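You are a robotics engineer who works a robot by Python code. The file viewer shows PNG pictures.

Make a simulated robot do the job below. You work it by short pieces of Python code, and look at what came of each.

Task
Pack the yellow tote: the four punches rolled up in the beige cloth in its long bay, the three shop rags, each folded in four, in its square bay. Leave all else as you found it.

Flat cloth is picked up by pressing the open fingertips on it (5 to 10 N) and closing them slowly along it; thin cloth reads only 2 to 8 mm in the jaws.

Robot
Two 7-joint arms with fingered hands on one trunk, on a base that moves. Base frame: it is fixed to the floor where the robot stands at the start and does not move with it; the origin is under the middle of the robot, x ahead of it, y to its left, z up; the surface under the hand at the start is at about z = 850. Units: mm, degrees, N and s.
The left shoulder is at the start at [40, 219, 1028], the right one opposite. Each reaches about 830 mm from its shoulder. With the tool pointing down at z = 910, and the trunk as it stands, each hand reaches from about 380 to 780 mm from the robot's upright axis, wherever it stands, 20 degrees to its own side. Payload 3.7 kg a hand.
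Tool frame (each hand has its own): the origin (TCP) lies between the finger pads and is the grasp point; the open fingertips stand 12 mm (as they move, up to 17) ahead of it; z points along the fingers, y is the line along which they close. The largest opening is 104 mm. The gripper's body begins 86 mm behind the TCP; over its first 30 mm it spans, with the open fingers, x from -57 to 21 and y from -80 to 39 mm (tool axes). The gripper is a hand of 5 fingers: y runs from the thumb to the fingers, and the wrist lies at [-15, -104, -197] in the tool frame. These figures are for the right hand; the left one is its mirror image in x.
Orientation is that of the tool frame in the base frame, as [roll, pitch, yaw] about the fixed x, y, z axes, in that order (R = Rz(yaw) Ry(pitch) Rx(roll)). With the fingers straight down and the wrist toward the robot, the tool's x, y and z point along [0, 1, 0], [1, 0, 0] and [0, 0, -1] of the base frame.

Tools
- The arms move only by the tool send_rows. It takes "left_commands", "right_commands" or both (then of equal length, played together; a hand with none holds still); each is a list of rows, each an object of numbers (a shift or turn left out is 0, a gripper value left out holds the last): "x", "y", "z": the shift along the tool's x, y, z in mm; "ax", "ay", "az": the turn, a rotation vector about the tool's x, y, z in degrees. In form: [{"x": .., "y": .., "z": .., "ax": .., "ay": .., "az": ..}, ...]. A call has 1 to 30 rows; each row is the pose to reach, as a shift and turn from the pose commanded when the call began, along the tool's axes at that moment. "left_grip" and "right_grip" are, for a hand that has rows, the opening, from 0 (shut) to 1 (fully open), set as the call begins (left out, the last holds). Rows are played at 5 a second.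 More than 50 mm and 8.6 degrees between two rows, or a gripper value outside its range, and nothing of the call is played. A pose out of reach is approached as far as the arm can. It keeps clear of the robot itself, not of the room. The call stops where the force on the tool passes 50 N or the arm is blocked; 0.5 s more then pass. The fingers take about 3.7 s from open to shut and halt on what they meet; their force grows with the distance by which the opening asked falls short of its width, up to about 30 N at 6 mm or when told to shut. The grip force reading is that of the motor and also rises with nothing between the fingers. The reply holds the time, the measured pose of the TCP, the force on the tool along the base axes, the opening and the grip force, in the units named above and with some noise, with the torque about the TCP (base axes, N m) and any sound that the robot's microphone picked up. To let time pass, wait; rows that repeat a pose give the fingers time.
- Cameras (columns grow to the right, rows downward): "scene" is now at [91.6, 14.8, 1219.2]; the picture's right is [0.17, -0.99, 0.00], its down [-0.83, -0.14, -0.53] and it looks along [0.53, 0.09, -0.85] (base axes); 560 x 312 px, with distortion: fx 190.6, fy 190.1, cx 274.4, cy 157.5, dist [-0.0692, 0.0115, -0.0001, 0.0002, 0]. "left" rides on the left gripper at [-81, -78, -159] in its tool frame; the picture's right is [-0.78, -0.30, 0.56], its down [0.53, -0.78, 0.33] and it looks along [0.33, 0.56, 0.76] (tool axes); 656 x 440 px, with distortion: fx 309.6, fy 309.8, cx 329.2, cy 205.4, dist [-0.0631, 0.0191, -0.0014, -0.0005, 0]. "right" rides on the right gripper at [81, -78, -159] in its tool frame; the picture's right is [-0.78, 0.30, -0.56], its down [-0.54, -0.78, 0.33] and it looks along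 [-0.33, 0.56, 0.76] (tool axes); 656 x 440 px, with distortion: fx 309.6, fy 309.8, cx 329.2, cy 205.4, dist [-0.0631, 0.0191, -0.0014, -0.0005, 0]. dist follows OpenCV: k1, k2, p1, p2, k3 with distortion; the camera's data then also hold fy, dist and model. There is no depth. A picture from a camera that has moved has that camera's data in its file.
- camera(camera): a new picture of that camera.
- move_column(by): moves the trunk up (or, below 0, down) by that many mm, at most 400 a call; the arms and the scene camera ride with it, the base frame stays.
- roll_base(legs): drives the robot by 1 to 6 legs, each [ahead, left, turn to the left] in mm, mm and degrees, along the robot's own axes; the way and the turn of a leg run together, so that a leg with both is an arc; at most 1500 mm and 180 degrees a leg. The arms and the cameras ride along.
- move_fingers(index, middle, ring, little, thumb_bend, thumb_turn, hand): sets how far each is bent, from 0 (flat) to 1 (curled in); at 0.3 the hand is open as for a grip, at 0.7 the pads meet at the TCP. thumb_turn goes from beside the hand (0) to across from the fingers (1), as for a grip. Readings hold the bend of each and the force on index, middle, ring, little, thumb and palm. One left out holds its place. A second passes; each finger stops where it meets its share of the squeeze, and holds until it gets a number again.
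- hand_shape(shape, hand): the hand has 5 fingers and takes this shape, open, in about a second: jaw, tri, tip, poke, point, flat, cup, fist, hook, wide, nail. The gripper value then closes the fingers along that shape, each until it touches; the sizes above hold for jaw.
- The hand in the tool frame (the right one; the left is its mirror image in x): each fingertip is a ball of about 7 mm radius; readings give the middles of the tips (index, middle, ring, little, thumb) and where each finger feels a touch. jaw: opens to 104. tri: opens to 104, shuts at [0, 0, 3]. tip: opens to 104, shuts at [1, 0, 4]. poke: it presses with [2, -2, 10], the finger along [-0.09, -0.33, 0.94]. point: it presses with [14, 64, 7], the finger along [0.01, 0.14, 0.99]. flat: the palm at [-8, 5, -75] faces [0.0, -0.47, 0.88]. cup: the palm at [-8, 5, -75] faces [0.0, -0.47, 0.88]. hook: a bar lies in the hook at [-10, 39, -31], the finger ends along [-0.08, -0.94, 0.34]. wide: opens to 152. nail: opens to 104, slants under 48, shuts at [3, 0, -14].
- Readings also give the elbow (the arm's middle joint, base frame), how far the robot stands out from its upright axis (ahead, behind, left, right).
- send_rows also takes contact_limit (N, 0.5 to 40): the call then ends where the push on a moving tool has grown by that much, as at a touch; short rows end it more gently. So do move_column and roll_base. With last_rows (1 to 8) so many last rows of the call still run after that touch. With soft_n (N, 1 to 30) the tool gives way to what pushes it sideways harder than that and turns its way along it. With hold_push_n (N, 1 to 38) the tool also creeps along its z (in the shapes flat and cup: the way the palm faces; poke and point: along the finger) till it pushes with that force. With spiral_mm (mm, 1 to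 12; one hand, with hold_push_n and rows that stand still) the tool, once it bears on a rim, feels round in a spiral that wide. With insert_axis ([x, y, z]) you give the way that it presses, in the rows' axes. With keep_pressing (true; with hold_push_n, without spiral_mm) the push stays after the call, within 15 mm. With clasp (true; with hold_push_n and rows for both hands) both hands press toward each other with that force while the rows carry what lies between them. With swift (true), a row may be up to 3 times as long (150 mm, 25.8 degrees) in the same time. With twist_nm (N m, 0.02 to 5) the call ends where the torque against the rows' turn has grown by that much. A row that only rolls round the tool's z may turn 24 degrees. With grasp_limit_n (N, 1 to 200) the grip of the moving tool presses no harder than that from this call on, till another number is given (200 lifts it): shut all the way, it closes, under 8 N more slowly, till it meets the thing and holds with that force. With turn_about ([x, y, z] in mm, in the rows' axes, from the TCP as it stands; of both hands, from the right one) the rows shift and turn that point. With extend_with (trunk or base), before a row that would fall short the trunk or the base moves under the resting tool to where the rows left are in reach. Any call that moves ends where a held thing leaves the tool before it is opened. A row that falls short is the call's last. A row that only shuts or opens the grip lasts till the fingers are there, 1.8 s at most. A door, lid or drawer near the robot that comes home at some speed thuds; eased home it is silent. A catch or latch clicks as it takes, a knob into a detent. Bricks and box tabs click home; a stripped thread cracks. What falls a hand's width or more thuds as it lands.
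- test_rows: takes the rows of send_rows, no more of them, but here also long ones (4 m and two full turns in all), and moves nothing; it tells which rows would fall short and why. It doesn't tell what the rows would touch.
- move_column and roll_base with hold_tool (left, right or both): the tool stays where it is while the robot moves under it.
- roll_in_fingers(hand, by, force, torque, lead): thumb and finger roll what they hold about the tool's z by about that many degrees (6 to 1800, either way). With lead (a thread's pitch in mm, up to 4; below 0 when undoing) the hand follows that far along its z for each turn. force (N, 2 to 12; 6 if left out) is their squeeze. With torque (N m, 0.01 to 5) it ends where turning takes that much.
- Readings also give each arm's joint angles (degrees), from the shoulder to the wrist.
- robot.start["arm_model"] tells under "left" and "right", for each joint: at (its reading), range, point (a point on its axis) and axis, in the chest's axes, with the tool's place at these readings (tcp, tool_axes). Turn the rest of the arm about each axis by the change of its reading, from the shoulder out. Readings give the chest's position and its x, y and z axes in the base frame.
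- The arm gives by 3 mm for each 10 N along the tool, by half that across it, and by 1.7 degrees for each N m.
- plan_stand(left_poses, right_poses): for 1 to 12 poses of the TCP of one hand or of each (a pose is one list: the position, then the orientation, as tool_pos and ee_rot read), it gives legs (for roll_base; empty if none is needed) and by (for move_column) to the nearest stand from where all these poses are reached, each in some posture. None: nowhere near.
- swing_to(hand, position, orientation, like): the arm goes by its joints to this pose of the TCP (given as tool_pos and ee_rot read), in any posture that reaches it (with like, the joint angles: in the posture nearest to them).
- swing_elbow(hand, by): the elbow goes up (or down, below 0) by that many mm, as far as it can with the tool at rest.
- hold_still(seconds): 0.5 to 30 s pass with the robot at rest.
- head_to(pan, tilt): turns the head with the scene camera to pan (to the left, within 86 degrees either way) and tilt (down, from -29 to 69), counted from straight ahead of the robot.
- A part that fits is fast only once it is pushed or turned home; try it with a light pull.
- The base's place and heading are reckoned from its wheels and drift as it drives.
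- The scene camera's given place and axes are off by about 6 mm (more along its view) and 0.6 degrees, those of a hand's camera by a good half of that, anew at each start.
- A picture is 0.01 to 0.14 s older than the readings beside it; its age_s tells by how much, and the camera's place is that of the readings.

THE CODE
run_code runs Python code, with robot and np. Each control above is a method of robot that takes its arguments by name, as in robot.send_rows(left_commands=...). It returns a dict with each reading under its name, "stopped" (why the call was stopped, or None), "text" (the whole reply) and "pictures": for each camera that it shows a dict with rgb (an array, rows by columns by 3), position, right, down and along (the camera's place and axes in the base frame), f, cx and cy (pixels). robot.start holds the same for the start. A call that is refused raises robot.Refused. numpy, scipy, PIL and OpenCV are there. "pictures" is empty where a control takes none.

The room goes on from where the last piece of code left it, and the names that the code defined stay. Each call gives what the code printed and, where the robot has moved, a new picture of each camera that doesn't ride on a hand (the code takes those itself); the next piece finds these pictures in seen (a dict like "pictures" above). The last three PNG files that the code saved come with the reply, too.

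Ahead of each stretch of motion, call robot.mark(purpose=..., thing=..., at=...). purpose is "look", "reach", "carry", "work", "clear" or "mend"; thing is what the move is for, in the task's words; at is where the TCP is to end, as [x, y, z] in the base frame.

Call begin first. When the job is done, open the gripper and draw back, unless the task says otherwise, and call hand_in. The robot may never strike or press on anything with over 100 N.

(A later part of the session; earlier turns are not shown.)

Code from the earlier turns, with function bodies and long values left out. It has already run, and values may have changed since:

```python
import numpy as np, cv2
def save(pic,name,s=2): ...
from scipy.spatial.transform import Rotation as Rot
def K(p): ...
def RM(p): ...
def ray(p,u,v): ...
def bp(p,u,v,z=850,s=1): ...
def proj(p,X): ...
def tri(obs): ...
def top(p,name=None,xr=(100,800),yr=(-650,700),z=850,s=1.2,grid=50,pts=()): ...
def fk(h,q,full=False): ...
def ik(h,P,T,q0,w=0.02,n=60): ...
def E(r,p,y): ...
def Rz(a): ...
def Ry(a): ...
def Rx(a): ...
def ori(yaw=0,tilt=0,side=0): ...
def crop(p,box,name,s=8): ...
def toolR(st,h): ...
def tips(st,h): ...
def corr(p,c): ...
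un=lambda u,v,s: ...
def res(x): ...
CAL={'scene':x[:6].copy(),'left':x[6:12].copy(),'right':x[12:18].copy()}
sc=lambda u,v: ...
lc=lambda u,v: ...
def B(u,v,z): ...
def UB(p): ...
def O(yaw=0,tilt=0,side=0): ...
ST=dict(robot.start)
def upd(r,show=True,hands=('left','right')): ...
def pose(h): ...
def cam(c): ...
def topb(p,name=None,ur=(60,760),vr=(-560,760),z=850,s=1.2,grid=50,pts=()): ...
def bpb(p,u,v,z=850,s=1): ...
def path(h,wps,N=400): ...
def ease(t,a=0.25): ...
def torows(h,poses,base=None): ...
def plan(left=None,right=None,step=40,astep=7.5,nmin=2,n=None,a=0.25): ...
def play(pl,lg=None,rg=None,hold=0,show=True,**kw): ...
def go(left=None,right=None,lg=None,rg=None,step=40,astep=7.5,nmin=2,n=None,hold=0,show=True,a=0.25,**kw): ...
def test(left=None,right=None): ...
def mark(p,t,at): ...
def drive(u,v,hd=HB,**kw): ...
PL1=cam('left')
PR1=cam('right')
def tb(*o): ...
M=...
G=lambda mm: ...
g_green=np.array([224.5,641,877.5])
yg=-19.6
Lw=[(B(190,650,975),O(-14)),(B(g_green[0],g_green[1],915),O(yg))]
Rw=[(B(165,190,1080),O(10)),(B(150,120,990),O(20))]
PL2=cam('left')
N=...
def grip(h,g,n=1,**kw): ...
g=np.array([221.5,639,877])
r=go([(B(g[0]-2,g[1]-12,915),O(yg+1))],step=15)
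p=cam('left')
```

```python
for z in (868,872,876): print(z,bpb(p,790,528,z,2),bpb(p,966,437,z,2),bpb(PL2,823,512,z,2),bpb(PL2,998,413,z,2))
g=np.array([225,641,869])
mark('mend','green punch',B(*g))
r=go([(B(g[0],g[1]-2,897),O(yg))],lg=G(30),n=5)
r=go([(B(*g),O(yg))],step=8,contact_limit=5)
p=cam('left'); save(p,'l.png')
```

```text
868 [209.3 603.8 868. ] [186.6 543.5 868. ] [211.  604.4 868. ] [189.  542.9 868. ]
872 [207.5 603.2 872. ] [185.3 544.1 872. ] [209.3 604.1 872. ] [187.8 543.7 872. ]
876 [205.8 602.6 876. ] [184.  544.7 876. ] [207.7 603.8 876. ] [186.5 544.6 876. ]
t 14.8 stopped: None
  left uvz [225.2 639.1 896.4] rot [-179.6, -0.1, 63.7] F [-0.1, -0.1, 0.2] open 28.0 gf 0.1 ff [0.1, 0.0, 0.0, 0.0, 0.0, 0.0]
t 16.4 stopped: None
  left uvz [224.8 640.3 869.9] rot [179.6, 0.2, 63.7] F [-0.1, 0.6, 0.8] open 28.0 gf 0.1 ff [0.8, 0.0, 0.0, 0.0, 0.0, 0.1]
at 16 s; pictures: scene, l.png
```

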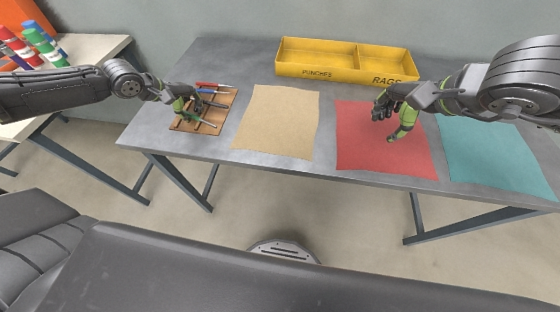

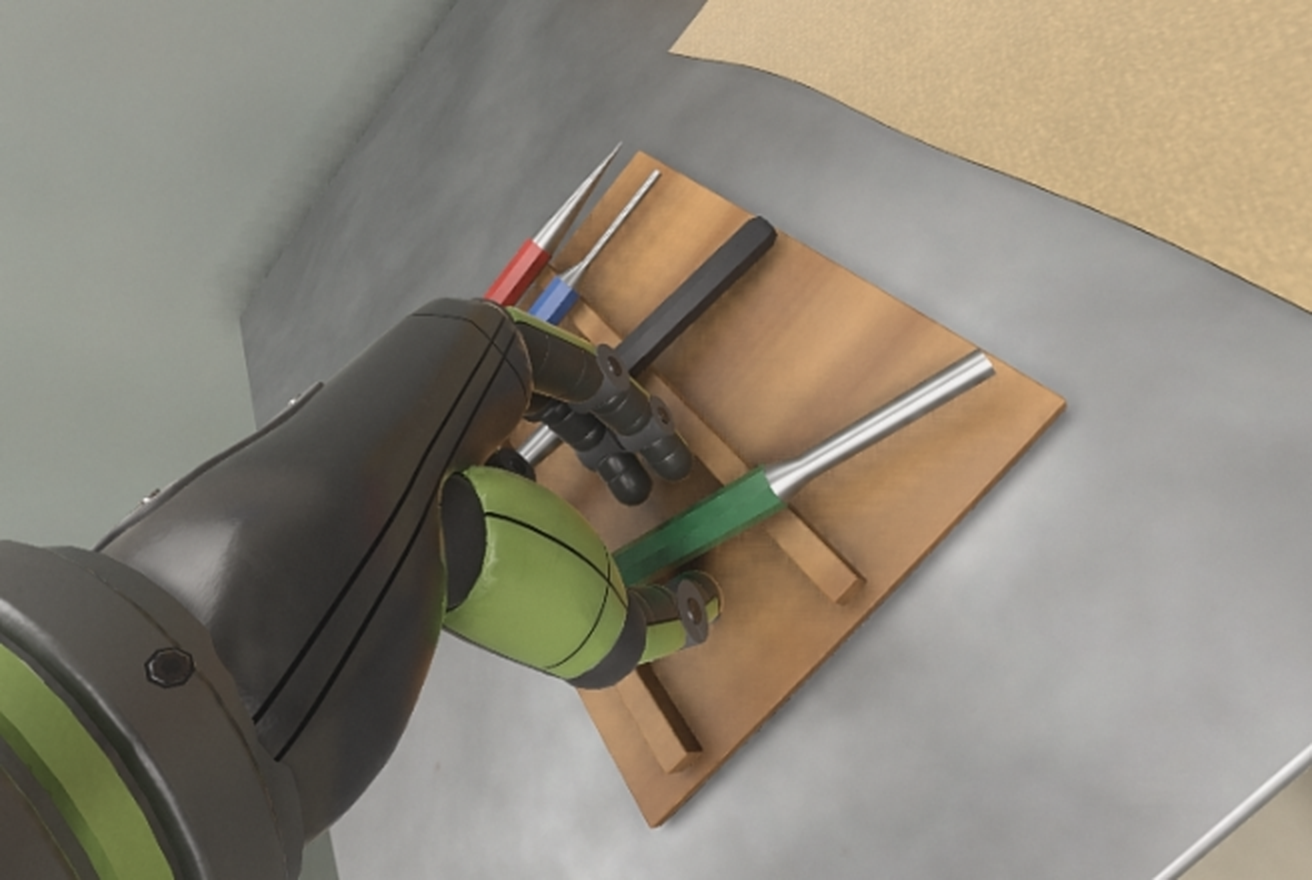

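```python
mark('reach','green punch',B(*g))
r=grip('left',0,grasp_limit_n=15); print(r['left_fingertips'],r['left_touch'])
```

```text
t 18.3 stopped: None
  left uvz [224.9 641.  868.9] rot [179.7, 0.2, 63.7] F [-0.1, 0.2, 0.0] open 3.9 gf 15.1 ff [7.9, 7.5, 0.0, 0.0, 16.0, 0.0]
[[-10.5, 5.5, 3.7], [7.7, 7.9, 4.8], [24.7, -6.4, -60.3], [36.1, -6.7, -66.5], [0.1, -18.2, 4.3]] [[-9.6, 1.6, 1.9], [8.9, 1.3, 1.9], None, None, [-0.2, -12.3, 2.7]]
at 18 s; pictures: scene
```

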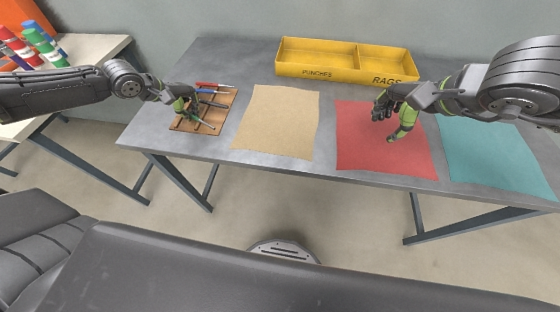

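```python
mark('carry','green punch',B(190,394,862))
r=go([(B(223,632,900),O(yg)),(B(205,520,920),O(-10)),(B(191,410,900),O(-1)),(B(190,394,874),O(0))],step=35)
if not r['stopped']:
    r=go([(B(190,394,852),O(0))],n=8,contact_limit=2.5); print(r['left_fingertips'],r['left_touch'])
p=cam('left'); save(p,'l.png')
```

```text
t 21.8 stopped: None
  left uvz [190.8 397.8 881.5] rot [180.0, -0.1, 82.9] F [0.1, -0.1, -1.2] open 2.8 gf 14.9 ff [8.1, 7.1, 0.0, 0.1, 15.8, 0.0]
t 22.6 stopped: None
  left uvz [190.3 398.7 876.9] rot [180.0, -0.1, 82.9] F [0.1, -0.1, -1.0] open 1.4 gf 14.9 ff [8.9, 6.7, 0.0, 0.0, 15.8, 0.0]
[[-9.6, 5.0, 5.1], [8.1, 6.9, 4.1], [25.5, -4.6, -65.4], [37.1, -6.0, -70.5], [-0.9, -17.0, 4.6]] [[-9.9, 1.2, 3.2], [7.9, 2.1, 2.4], None, None, [-0.9, -12.3, 2.8]]
at 23 s; pictures: scene, l.png
```

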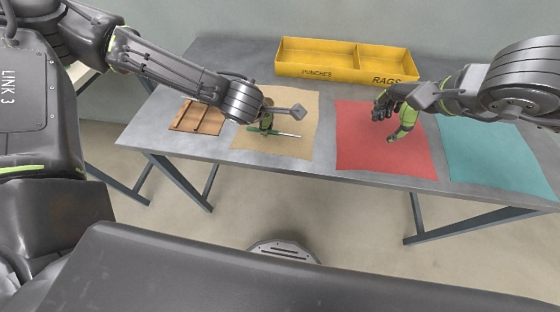

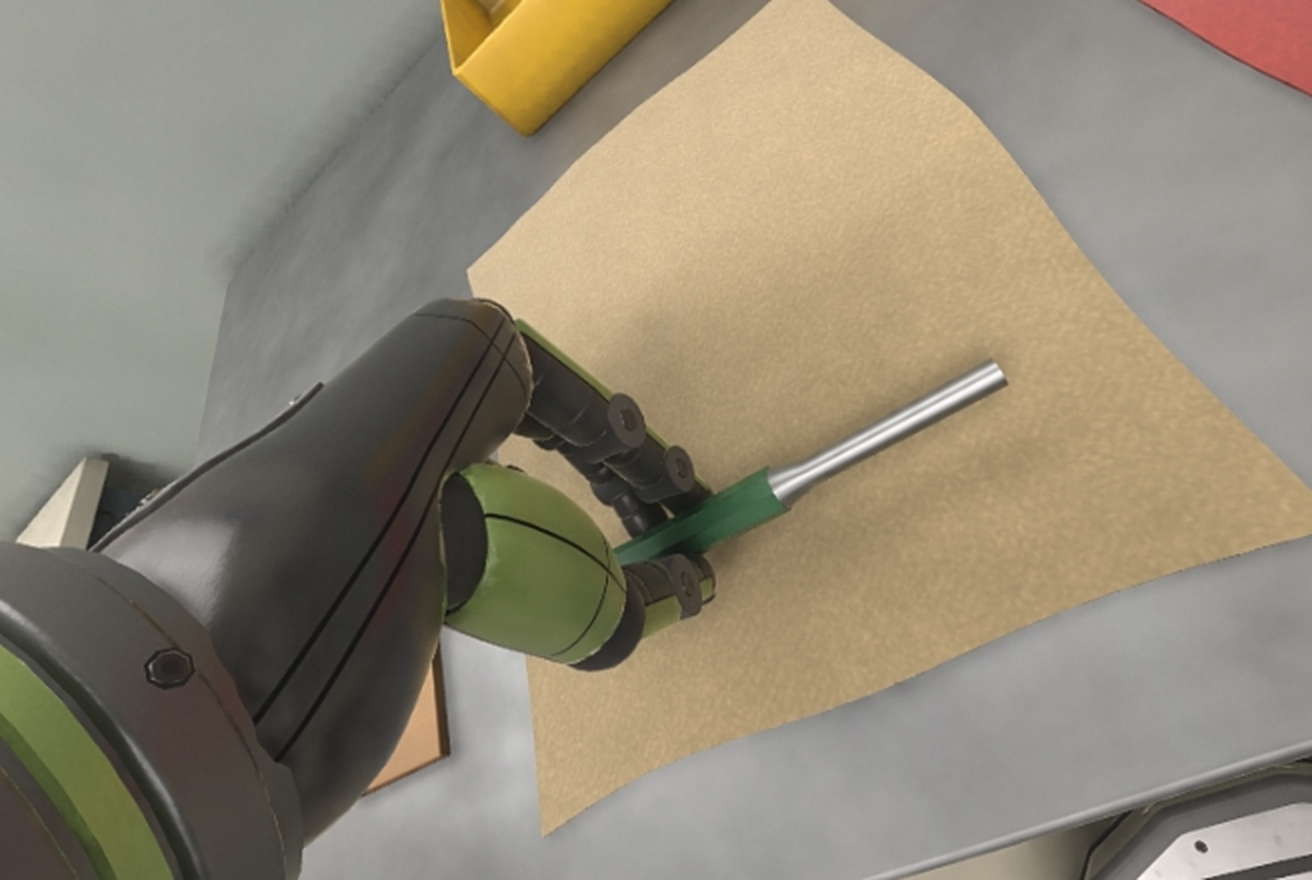

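```python
print(r['text'])
test([(B(190,394,852),O(0))])
```

```text
t: 22.6
left_tool_pos: [235.5, 373.8, 876.9]
left_ee_rot: [180.0, -0.1, 82.9]
left_contact_force: [0.1, -0.1, -1.0]
left_moment: [0.03, 0.03, 0.01]
left_opening: 1.4
left_grip_force: 14.9
left_shape: tri
left_bend: [0.68, 0.7, 1.0, 1.0, 0.64, 1.0]
left_finger forces: [8.9, 6.7, 0.0, 0.0, 15.8, 0.0]
left_fingertips: [[-9.6, 5.0, 5.1], [8.1, 6.9, 4.1], [25.5, -4.6, -65.4], [37.1, -6.0, -70.5], [-0.9, -17.0, 4.6]]
left_touch: [[-9.9, 1.2, 3.2], [7.9, 2.1, 2.4], -, -, [-0.9, -12.3, 2.8]]
left_joint angles: [-66.9, 146.5, 54.8, 127.2, 51.8, -65.8, 106.1]
left_elbow: [131.1, 660.0, 1214.8]
left hand out of reach, approached as far as the arm can: row 3 (row 3: joint 1, 2 at its end (1 is at the shoulder); short by 6.0 mm and 0.0 degrees)
right_tool_pos: [163.5, 100.1, 989.8]
right_ee_rot: [-180.0, -0.2, 103.0]
right_contact_force: [-0.3, -0.1, 0.1]
right_moment: [0.01, -0.04, -0.01]
right_opening: 45.4
right_grip_force: 0.0
right_shape: jaw
right_bend: [0.53, 0.53, 0.52, 0.53, 0.52, 1.0]
right_finger forces: [0.1, 0.0, 0.1, 0.1, 0.1, 0.0]
right_fingertips: [[5.5, 28.9, 4.2], [-11.1, 29.2, 3.7], [-27.0, 30.8, -0.2], [-43.5, 31.6, -12.2], [0.5, -29.8, 2.6]]
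right_joint angles: [99.9, 62.9, -84.4, 134.5, -106.2, 74.4, -125.2]
right_elbow: [-75.0, -194.0, 1148.0]
left joints allow a turn about the tool's z of: [50.0, 0.0]
trunk travel left (down, up): [-355.0, 116.0]
robot x, y, heading: [-209.5, 319.0, -7.0]
stands out: [490.0, 370.0, 450.0, 560.0]
chest position: [-209.2, 318.9, 1117.3]
chest axes: [[0.992, -0.1258, -0.0018], [0.1258, 0.9921, 0.0005], [0.0017, -0.0008, 1.0]]
head pan, tilt: [9.8, 57.8]
left hand would fall short: row 1, 2 (row 1: joint 1, 2 at its end (1 is at the shoulder); short by 11.0 mm and 0.0 degrees; another posture of the arm reaches the last pose; with extend_with the robot looks for a place from which the rows are in reach)
left fingertips at the last pose, as now bent (base frame): [[238.0, 358.0, 848.0], [242.0, 376.0, 849.0], [232.0, 394.0, 919.0], [233.0, 407.0, 924.0], [218.0, 370.0, 849.0]]
at 23 s; pictures: scene
```

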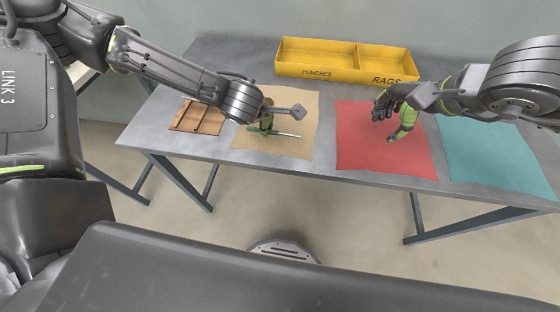

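```python
mark('carry','green punch',B(190,398,860))
r=upd(robot.move_column(by=-22,contact_limit=2.5)); print(r['text'])
```

```text
t 24.6 stopped: the force on the tool changed by as much as was asked; the commanded pose is now the measured one
  left uvz [190.3 399.3 859.5] rot [180.0, -0.1, 82.9] F [0.1, -0.2, -0.1] open 2.0 gf 14.9 ff [9.8, 7.5, 0.0, 0.0, 17.7, 0.0]
  right uvz [150.  119.2 971.4] rot [-180.0, -0.2, 103.0] F [-0.2, -0.3, 0.3] open 45.4 gf 0.0 ff [0.1, 0.0, 0.0, 0.1, 0.1, 0.1]
t: 24.6
left_tool_pos: [235.6, 374.4, 859.5]
left_ee_rot: [180.0, -0.1, 82.9]
left_contact_force: [0.1, -0.2, -0.1]
left_moment: [0.01, 0.03, 0.01]
left_opening: 2.0
left_grip_force: 14.9
left_shape: tri
left_bend: [0.68, 0.71, 1.0, 1.0, 0.64, 1.0]
left_finger forces: [9.8, 7.5, 0.0, 0.0, 17.7, 0.0]
left_fingertips: [[-7.5, 4.5, 4.6], [9.4, 4.9, 4.0], [25.5, -4.6, -65.4], [37.1, -6.0, -70.5], [0.4, -17.6, 3.9]]
left_touch: [[-7.7, 2.0, 3.0], [10.1, 1.2, 3.3], -, -, [0.5, -12.5, 3.1]]
left_joint angles: [-66.2, 146.5, 54.4, 127.2, 52.1, -65.4, 106.0]
left_elbow: [130.1, 660.0, 1199.0]
right_tool_pos: [162.9, 100.9, 971.4]
right_ee_rot: [-180.0, -0.2, 103.0]
right_contact_force: [-0.2, -0.3, 0.3]
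right_moment: [0.03, 0.0, 0.02]
right_opening: 45.4
right_grip_force: 0.0
right_shape: jaw
right_bend: [0.53, 0.53, 0.52, 0.53, 0.52, 1.0]
right_finger forces: [0.1, 0.0, 0.0, 0.1, 0.1, 0.1]
right_fingertips: [[5.5, 28.9, 4.2], [-11.1, 29.2, 3.7], [-27.0, 30.8, -0.2], [-43.5, 31.6, -12.2], [0.5, -29.8, 2.6]]
right_joint angles: [99.9, 62.7, -84.2, 134.5, -106.2, 74.6, -125.1]
right_elbow: [-73.9, -192.9, 1129.0]
trunk travel left (down, up): [-337.0, 135.0]
robot x, y, heading: [-209.5, 319.0, -7.0]
stands out: [490.0, 380.0, 450.0, 550.0]
chest position: [-209.4, 319.0, 1098.2]
chest axes: [[0.992, -0.1259, -0.0016], [0.1259, 0.992, 0.0006], [0.0015, -0.0008, 1.0]]
head pan, tilt: [9.8, 57.8]
stopped: the force on the tool changed by as much as was asked; the commanded pose is now the measured one
at 25 s; pictures: scene
```

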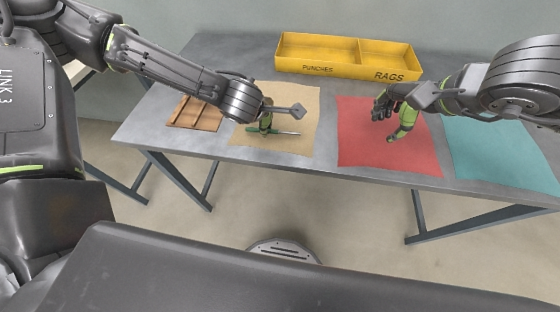

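```python
mark('clear','green punch',B(205,420,960))
r=grip('left',G(22))
p=cam('left'); save(p,'l.png')
r=go([(B(191,400,885),O(0)),(B(215,440,970),O(0))],step=30); print(r['left_joint angles'])
def chest(): return np.array(ST['chest position']),np.array(ST['chest axes']).T
def ikw(h,P,T,q0,**k):
    c,R=chest(); return ik(h,R.T@(P-c),R.T@T,q0,**k)
def fkw(h,q):
    c,R=chest(); P,T,pts,_=fk(h,q,True); return c+R@P,R@T,c+pts@R.T
q0=np.array(r['left_joint angles'])
for seed in ([110,60,-110,110,80,-50,40],[80,70,-80,110,100,-60,70],[20,70,-20,110,100,-50,30]):
    q,e=ikw('left',B(284,590,960),O(0,0,0),seed); print(q.round(),e,UB(fkw('left',q)[2][3]))
    print([UB(fkw('left',q0+(q-q0)*t)[0]).round().tolist() for t in np.linspace(0,1,7)])
```

```text
t 25.9 stopped: None
  left uvz [190.2 399.4 859.5] rot [180.0, -0.1, 82.9] F [0.0, 0.0, 0.2] open 21.6 gf 0.2 ff [0.0, 0.0, 0.0, 0.1, 0.0, 0.0]
t 27.6 stopped: None
  left uvz [215.2 440.1 970. ] rot [179.9, -0.1, 83.2] F [-0.1, -0.1, -0.2] open 21.6 gf 0.0 ff [0.0, 0.0, 0.0, 0.1, 0.1, 0.1]
[-51.2, 136.9, 58.6, 123.2, 73.3, -64.6, 84.0]
[ 116.   63. -112.  106.   74.  -61.   48.] 0.19090821738121652 [ -54.1  782.7 1162.6]
[[215.0, 438.0, 971.0], [232.0, 618.0, 1024.0], [199.0, 733.0, 1023.0], [188.0, 753.0, 973.0], [218.0, 696.0, 932.0], [255.0, 619.0, 929.0], [284.0, 590.0, 960.0]]
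[ 92.  64. -81. 106.  68. -72.  45.] 0.0011426996220672014 [ -46.7  785.5 1108.3]
[[215.0, 438.0, 971.0], [236.0, 604.0, 1025.0], [209.0, 721.0, 1034.0], [191.0, 762.0, 995.0], [210.0, 730.0, 951.0], [249.0, 657.0, 938.0], [284.0, 590.0, 960.0]]
[ 62.  56. -41. 106.  57. -88.  36.] 0.24805257198408898 [ -28.7  763.6 1024.3]
[[215.0, 438.0, 971.0], [241.0, 593.0, 1026.0], [219.0, 710.0, 1042.0], [197.0, 765.0, 1011.0], [206.0, 752.0, 966.0], [243.0, 685.0, 943.0], [284.0, 590.0, 960.0]]
at 28 s; pictures: scene, l.png
```

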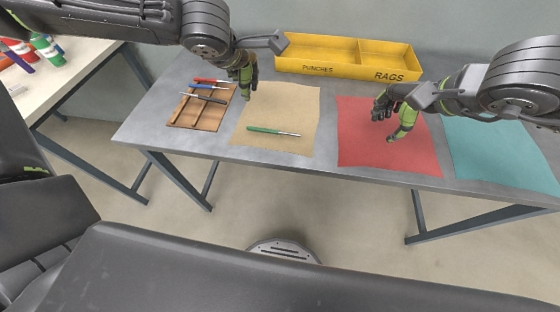

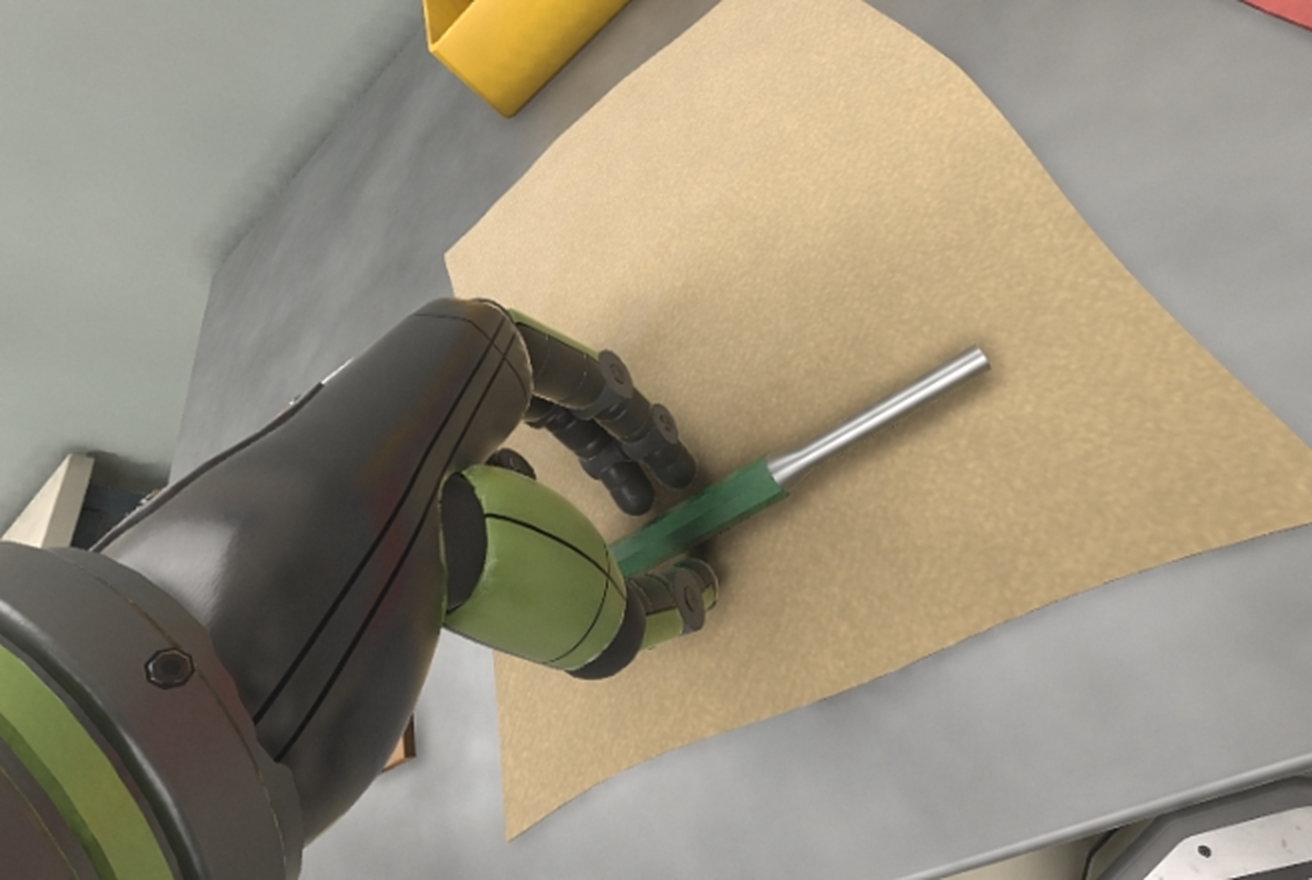

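```python
def eul(R): return [float(a) for a in Rot.from_matrix(R).as_euler('xyz',degrees=True)]
mark('reach','dark punch',B(285,587,866))
r=upd(robot.swing_to(hand='left',position=B(280,587,960).tolist(),orientation=eul(O(-2,0,8)),like=[100,63,-92,106,70,-68,46]),hands=('left',)); print(r['left_joint angles'])
pa=cam('left')
r=go([(B(284,582,905),O(-2,0,9))],lg=G(30),step=20); print(r['left_joint angles'])
pb=cam('left'); save(pa,'a.png'); save(pb,'l.png')
```

```text
t 33.9 stopped: None
  left uvz [280.3 586.9 960.4] rot [179.9, -8.0, 81.1] F [0.0, -0.3, 0.1] open 21.6 gf 0.1 ff [0.1, 0.1, 0.0, 0.0, 0.0, 0.0]
[98.3, 61.8, -89.4, 108.7, 64.5, -75.2, 45.4]
t 35.2 stopped: None
  left uvz [283.8 582.4 905. ] rot [-179.6, -9.0, 81.4] F [-0.1, -0.3, 0.2] open 28.0 gf 0.1 ff [0.1, 0.1, 0.0, 0.1, 0.0, 0.0]
[91.9, 60.5, -91.7, 108.9, 57.4, -71.3, 49.7]
at 35 s; pictures: scene, a.png, l.png
```

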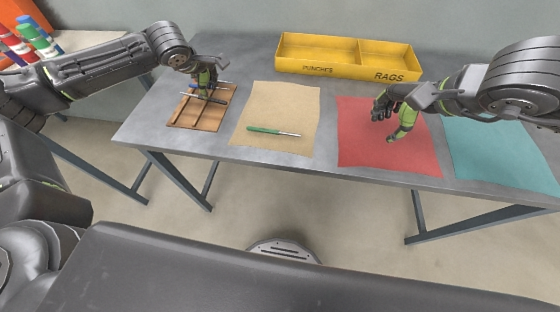

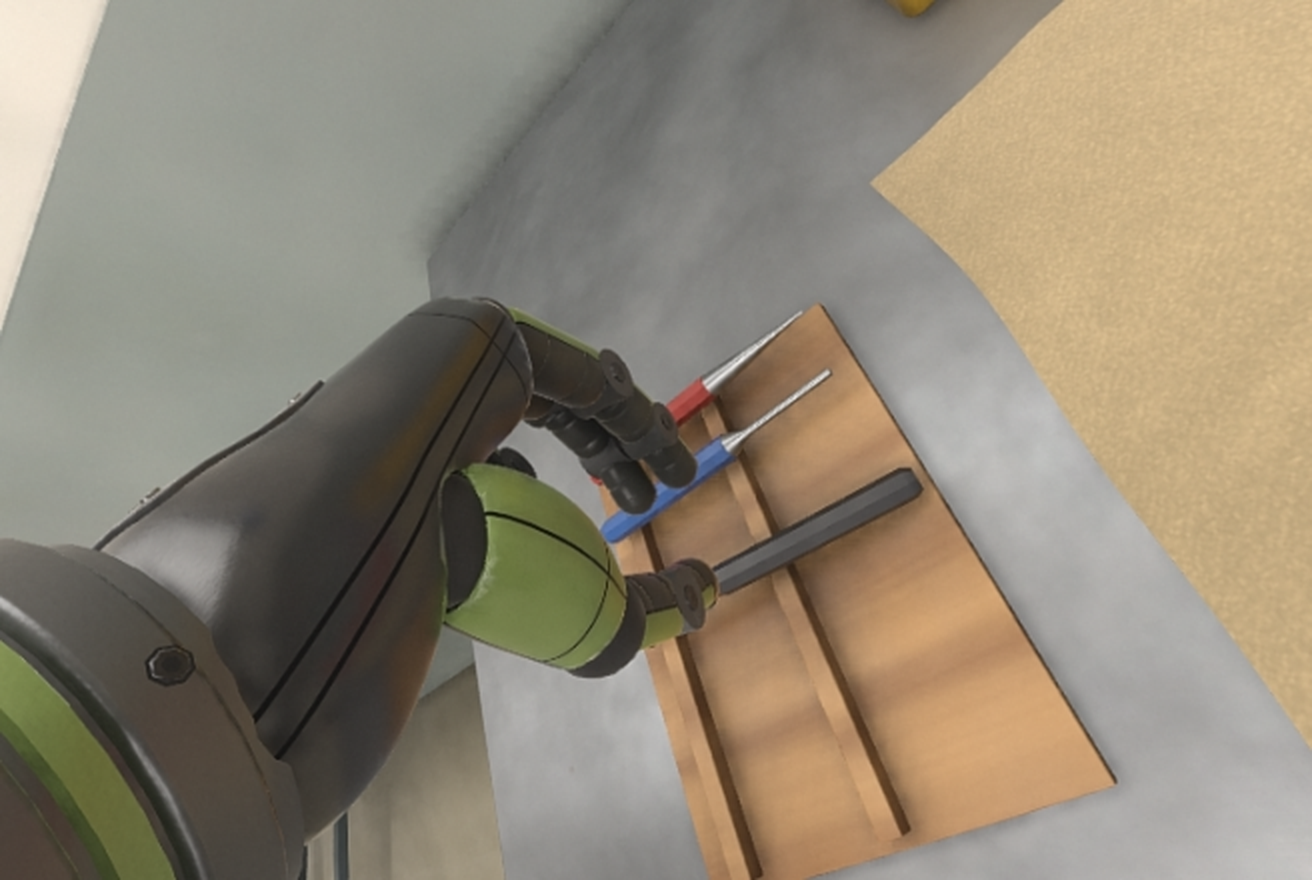

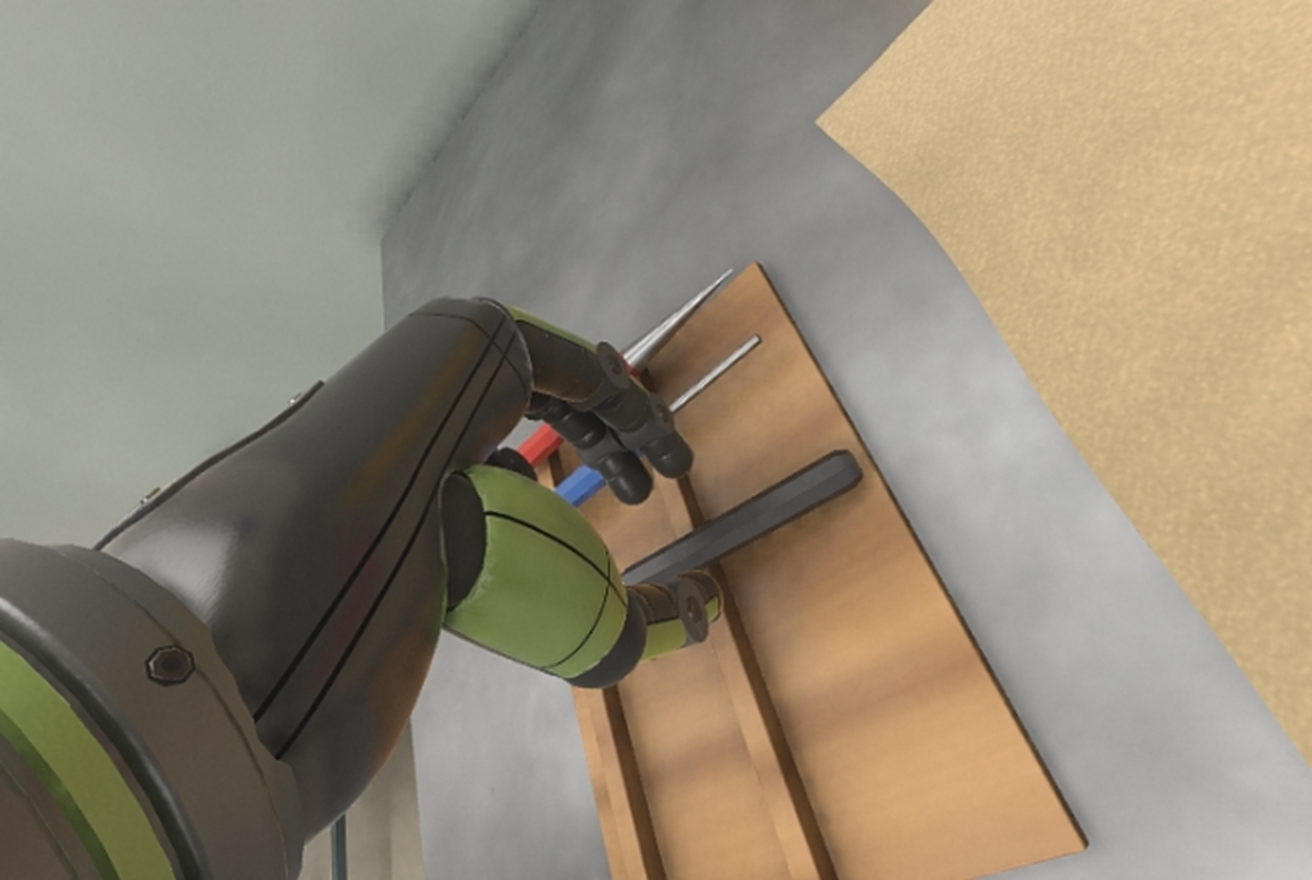

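```python
raw=robot.camera(camera='left')['pictures']['left']
P_,R_=pose('left')
for nm,c in (('raw',raw),('cal',corr(raw,CAL['left']))):
    print(nm,(proj(c,tips(ST,'left'))[[0,1,4]]*2+.5).round(), (proj(c,[P_+R_@np.array([x,-5.4,1]) for x in (0,-38,-102)])*2+.5).round())
crop(raw,(290,200,380,330),'a.png',10)
for z in (850,853): print('board',z,bpb(pb,1085,847,z,2),bpb(pb,756,262,z,2),bpb(pa,1115,781,z,2),bpb(pa,820,304,z,2))
print(tb((pa,917,480,2),(pb,857,465,2)),tb((pa,830,373,2),(pb,760,340,2)),tb((pa,1115,781,2),(pb,1085,847,2)))
print([bpb(pb,857,465,z,2) for z in (858,862)],[bpb(pb,705,543,z,2) for z in (868,872)],[bpb(pa,735,440,z,2) for z in (868,872)],[bpb(pa,707,385,z,2) for z in (868,872)])
```

```text
raw [[673. 456.]
 [631. 486.]
 [695. 600.]] [[672. 544.]
 [776. 482.]
 [986. 355.]]
cal [[672. 467.]
 [630. 496.]
 [693. 610.]] [[670. 554.]
 [774. 494.]
 [982. 371.]]
board 850 [171.8 534.  850. ] [393.  524.5 850. ] [172.7 534.  850. ] [392.2 524.9 850. ]
board 853 [172.3 533.2 853. ] [390.2 523.8 853. ] [173.  533.5 853. ] [389.9 524.4 853. ]
(array([290.7, 534.1, 848.4]), [0.1, 0.1]) (array([348.7, 536.6, 863.7]), [0.2, 0.2]) (array([172.9, 532.9, 854.7]), [0.4, 0.4])
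[array([286.6, 531.3, 858. ]), array([284.9, 530.2, 862. ])] [array([291.5, 592.2, 868. ]), array([289.7, 589.7, 872. ])] [array([349.6, 591.9, 868. ]), array([347.1, 590.1, 872. ])] [array([386.4, 592.2, 868. ]), array([383.3, 590.4, 872. ])]
at 35 s; pictures: a.png
```

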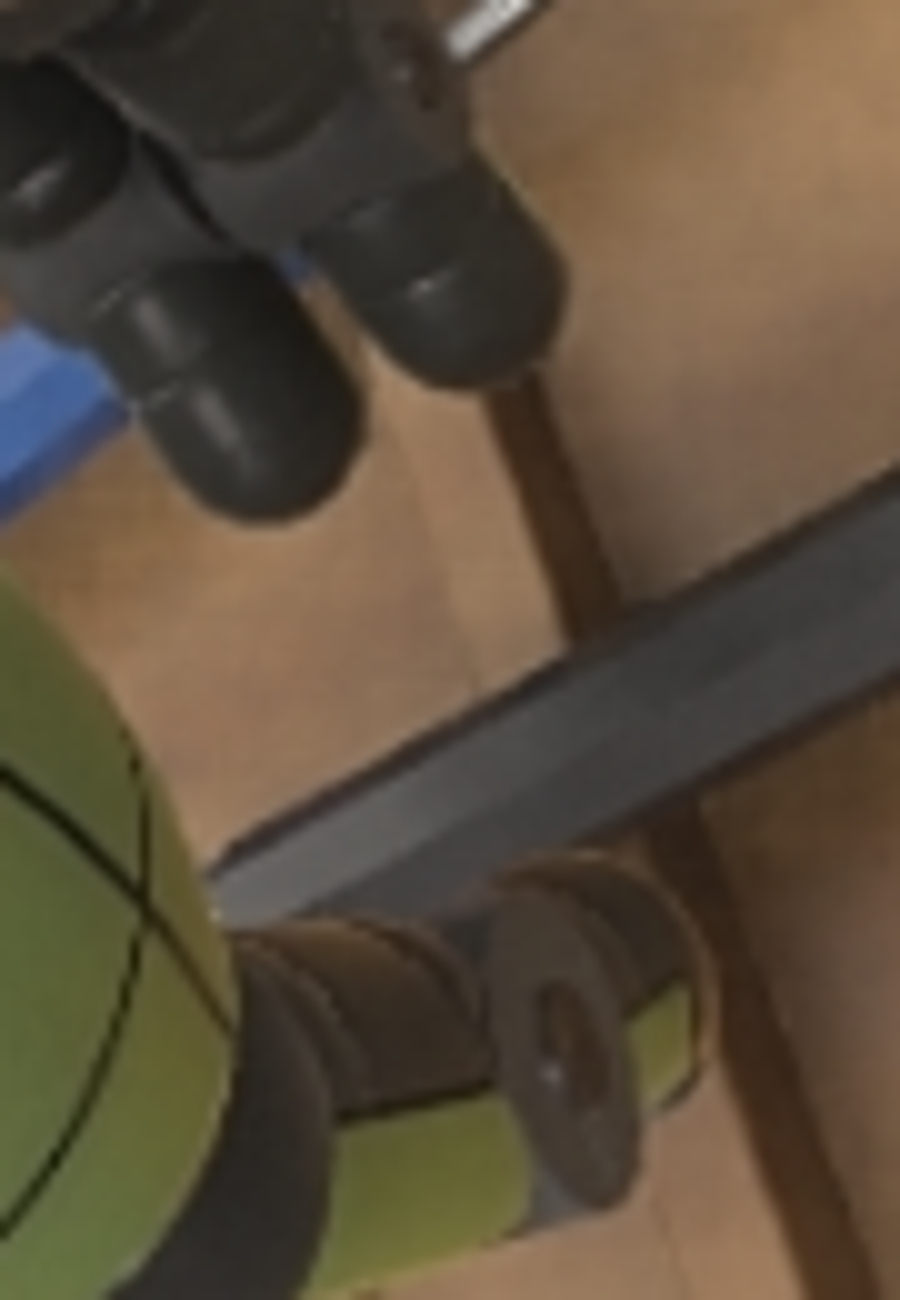

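```python
def uncorr(p,c):
    M=RM(p); M0=Rot.from_rotvec(np.radians(c[:3])).as_matrix().T@M; q=dict(p); q['right'],q['down'],q['along']=M0; q['position']=p['position']-M0.T@c[3:6]; return q
pa=uncorr(pa,CAL['left']); pb=uncorr(pb,CAL['left']); PL2r=uncorr(PL2,CAL['left']); CAL['left']=np.zeros(6)
for z in (850,853): print('board',z,bpb(pb,1085,847,z,2),bpb(pb,756,262,z,2),bpb(pa,1115,781,z,2),bpb(pa,820,304,z,2),bpb(PL2r,1067,453,z,2),bpb(PL2r,686,204,z,2))
print('dark',[bpb(pb,857,465,z,2) for z in (858,862)],[bpb(pb,705,543,z,2) for z in (868,872)])
print('blue',[bpb(pa,735,440,z,2) for z in (868,872)],[bpb(pa,607,534,z,2) for z in (868,872)],'red',[bpb(pa,707,385,z,2) for z in (868,872)])
print('old posture green neck',[bpb(PL2r,823,512,z,2) for z in (868,872)])
print('rail top right edge',[bpb(pb,716,620,z,2) for z in (860,864)],[bpb(pb,693,525,z,2) for z in (860,864)])
print(tb((pb,857,465,2),(PL2r,808,284,2)),tb((pb,760,340,2),(PL2r,708,232,2)))
```

```text
board 850 [170.3 537.3 850. ] [388.6 527.2 850. ] [170.9 537.7 850. ] [388.  528.2 850. ] [168.1 542.3 850. ] [388.2 537.3 850. ]
board 853 [170.8 536.4 853. ] [385.8 526.5 853. ] [171.2 537.1 853. ] [385.8 527.7 853. ] [167.5 542.9 853. ] [384.7 538.  853. ]
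dark [array([284. , 534.2, 858. ]), array([282.3, 533.1, 862. ])] [array([289. , 594.5, 868. ]), array([287.1, 591.9, 872. ])]
blue [array([346.3, 594.5, 868. ]), array([343.8, 592.7, 872. ])] [array([350.6, 688.2, 868. ]), array([348. , 684.8, 872. ])] red [array([382.6, 594.7, 868. ]), array([379.5, 592.9, 872. ])]
old posture green neck [array([209.2, 607.8, 868. ]), array([207.6, 607.4, 872. ])]
rail top right edge [array([265.6, 607.9, 860. ]), array([264.3, 605.1, 864. ])] [array([302. , 601.5, 860. ]), array([299.9, 598.9, 864. ])]
(array([290.5, 538.7, 847.2]), [2.2, 2.2]) (array([356.1, 543.9, 852.4]), [1.9, 1.9])
at 35 s; pictures: none, as the robot has not moved
```

```python
g=np.array([288,580,865.5])
mark('reach','dark punch',B(*g))
r=go([(B(g[0],g[1]-2,880),O(-4.5,0,9)),(B(*g),O(-4.5,0,9))],step=9,contact_limit=3)
p=cam('left'); save(p,'l.png')
r=grip('left',0,grasp_limit_n=15); print(r['left_fingertips'],r['left_touch'])
```

```text
t 37.3 stopped: None
  left uvz [288.1 579.4 866.7] rot [179.6, -8.9, 79.2] F [0.2, -0.6, 2.3] open 28.3 gf 0.2 ff [2.1, 0.1, 0.0, 0.0, 0.0, 0.0]
t 39.0 stopped: None
  left uvz [288.5 579.6 866.9] rot [179.6, -8.9, 79.3] F [1.1, -0.4, 3.5] open 7.8 gf 15.0 ff [9.6, 6.9, 0.1, 0.1, 13.6, 0.1]
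[[-8.4, 11.4, 3.8], [7.9, 11.0, 3.0], [24.3, -6.8, -61.2], [36.0, -6.9, -67.2], [0.9, -10.7, 3.0]] [[-10.9, 8.3, 5.4], [8.5, 6.5, 3.3], None, None, [0.1, -5.6, 2.3]]
at 39 s; pictures: scene, l.png
```

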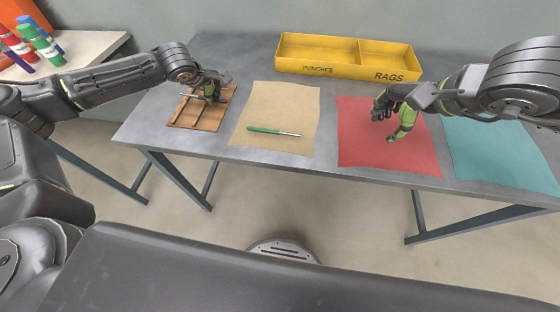

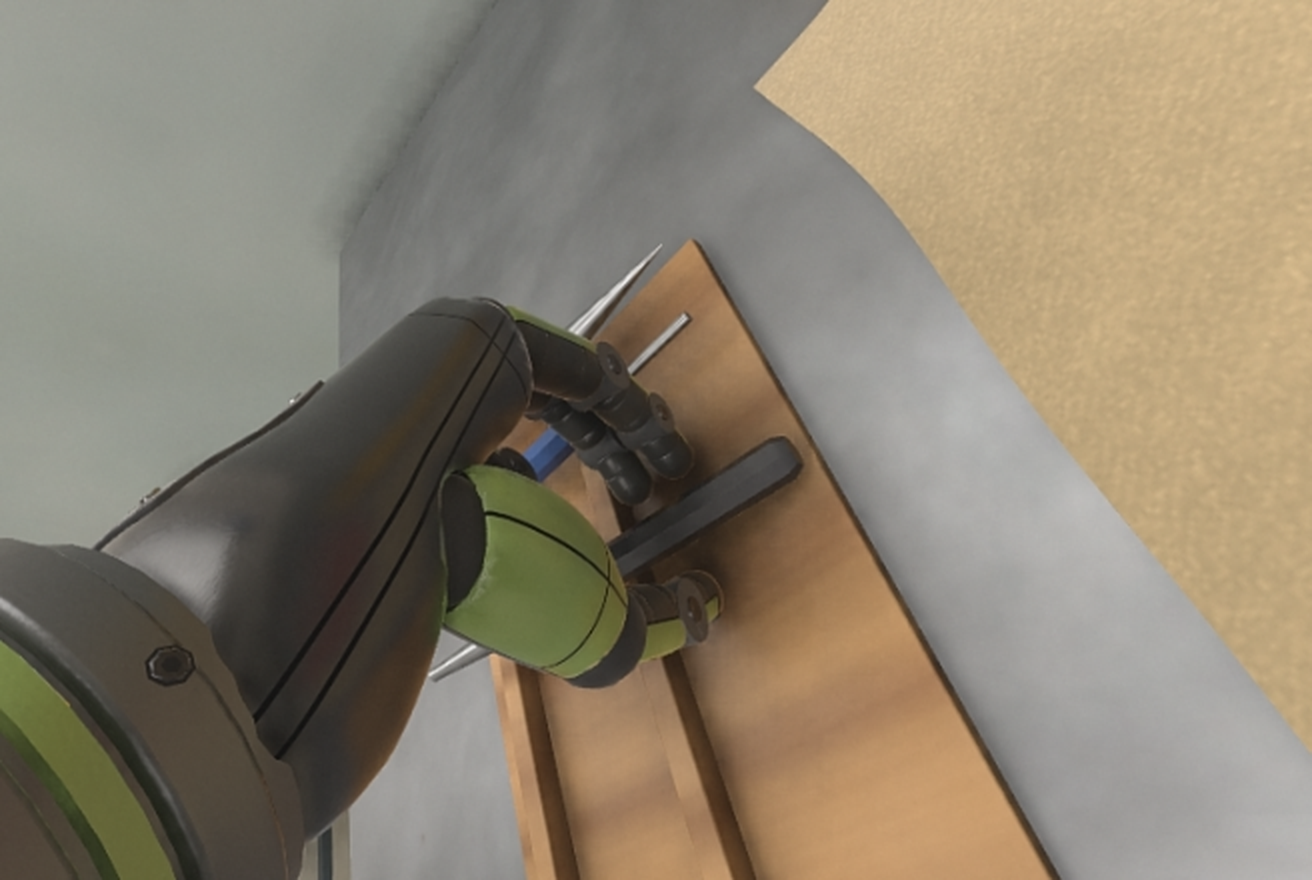

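```python
mark('carry','dark punch',B(215,338,860))
r=go([(B(288,574,900),O(-4.5,0,9)),(B(255,470,925),O(-2,0,4)),(B(218,352,900),O(0)),(B(215,338,876),O(0))],step=35)
print(r['left_fingertips'],r['left_touch'],r['left_joint angles'])
p=cam('left'); save(p,'l.png')
```

```text
t 41.0 stopped: stopped in row 8 (left hand): the held thing left the tool; the commanded pose is now the measured one
  left uvz [251.9 465.1 922.4] rot [-179.8, -4.1, 81.1] F [0.2, 0.2, 0.2] open 0.0 gf 6.6 ff [0.0, 0.1, 0.1, 0.0, 0.0, 0.0]
Traceback (most recent call last):
  File "code22", line 4, in <module>
    print(r['left_fingertips'],r['left_touch'],r['left_joint angles'])
                               ~^^^^^^^^^^^^^^
KeyError: 'left_touch'
at 41 s; pictures: scene
```

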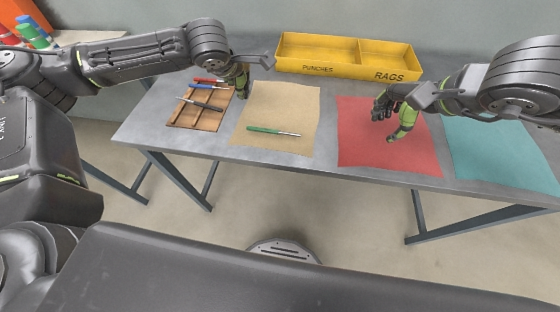

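```python
print(r['text'])
pr=cam('right'); pl=cam('left'); save(pr,'r.png'); save(pl,'l.png')
ps=corr(seen['scene'],CAL['scene']); topb(ps,'t1.png',ur=(150,420),vr=(480,740),z=870,s=4,grid=20)
```

```text
t: 41.0
left_tool_pos: [304.4, 432.5, 922.4]
left_ee_rot: [-179.8, -4.1, 81.1]
left_contact_force: [0.2, 0.2, 0.2]
left_moment: [-0.02, 0.04, -0.01]
left_opening: 0.0
left_grip_force: 6.6
left_shape: tri
left_bend: [0.7, 0.71, 0.98, 0.99, 0.7, 1.0]
left_finger forces: [0.0, 0.1, 0.1, 0.0, 0.0, 0.0]
left_fingertips: [[-8.6, 2.6, 4.4], [8.9, 4.5, 3.3], [25.0, -7.5, -59.5], [36.4, -8.0, -66.8], [0.2, -1.3, 1.7]]
left_joint angles: [94.7, 48.8, -91.2, 116.8, 58.2, -79.7, 68.0]
left_elbow: [105.8, 728.1, 1116.7]
right_tool_pos: [163.0, 101.1, 971.4]
right_ee_rot: [-180.0, -0.2, 103.0]
right_contact_force: [-0.3, 0.0, -0.1]
right_moment: [0.01, -0.04, 0.0]
right_opening: 45.4
right_grip_force: 0.1
right_shape: jaw
right_bend: [0.53, 0.53, 0.52, 0.53, 0.52, 1.0]
right_finger forces: [0.0, 0.0, 0.0, 0.0, 0.0, 0.0]
right_fingertips: [[5.5, 28.9, 4.2], [-11.1, 29.2, 3.7], [-27.0, 30.8, -0.2], [-43.5, 31.6, -12.2], [0.5, -29.8, 2.6]]
right_joint angles: [100.6, 62.7, -85.1, 134.5, -106.1, 74.2, -125.0]
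right_elbow: [-75.2, -193.3, 1130.9]
left joints allow a turn about the tool's z of: [210.0, -140.0]
trunk travel left (down, up): [-336.0, 135.0]
robot x, y, heading: [-209.5, 319.0, -7.0]
stands out: [550.0, 380.0, 510.0, 550.0]
chest position: [-209.4, 319.5, 1098.7]
chest axes: [[0.9921, -0.1258, -0.0015], [0.1258, 0.9921, 0.0002], [0.0015, -0.0004, 1.0]]
head pan, tilt: [9.8, 57.8]
stopped in row 8 (left hand): the held thing left the tool; the commanded pose is now the measured one
at 41 s; pictures: r.png, l.png, t1.png
```

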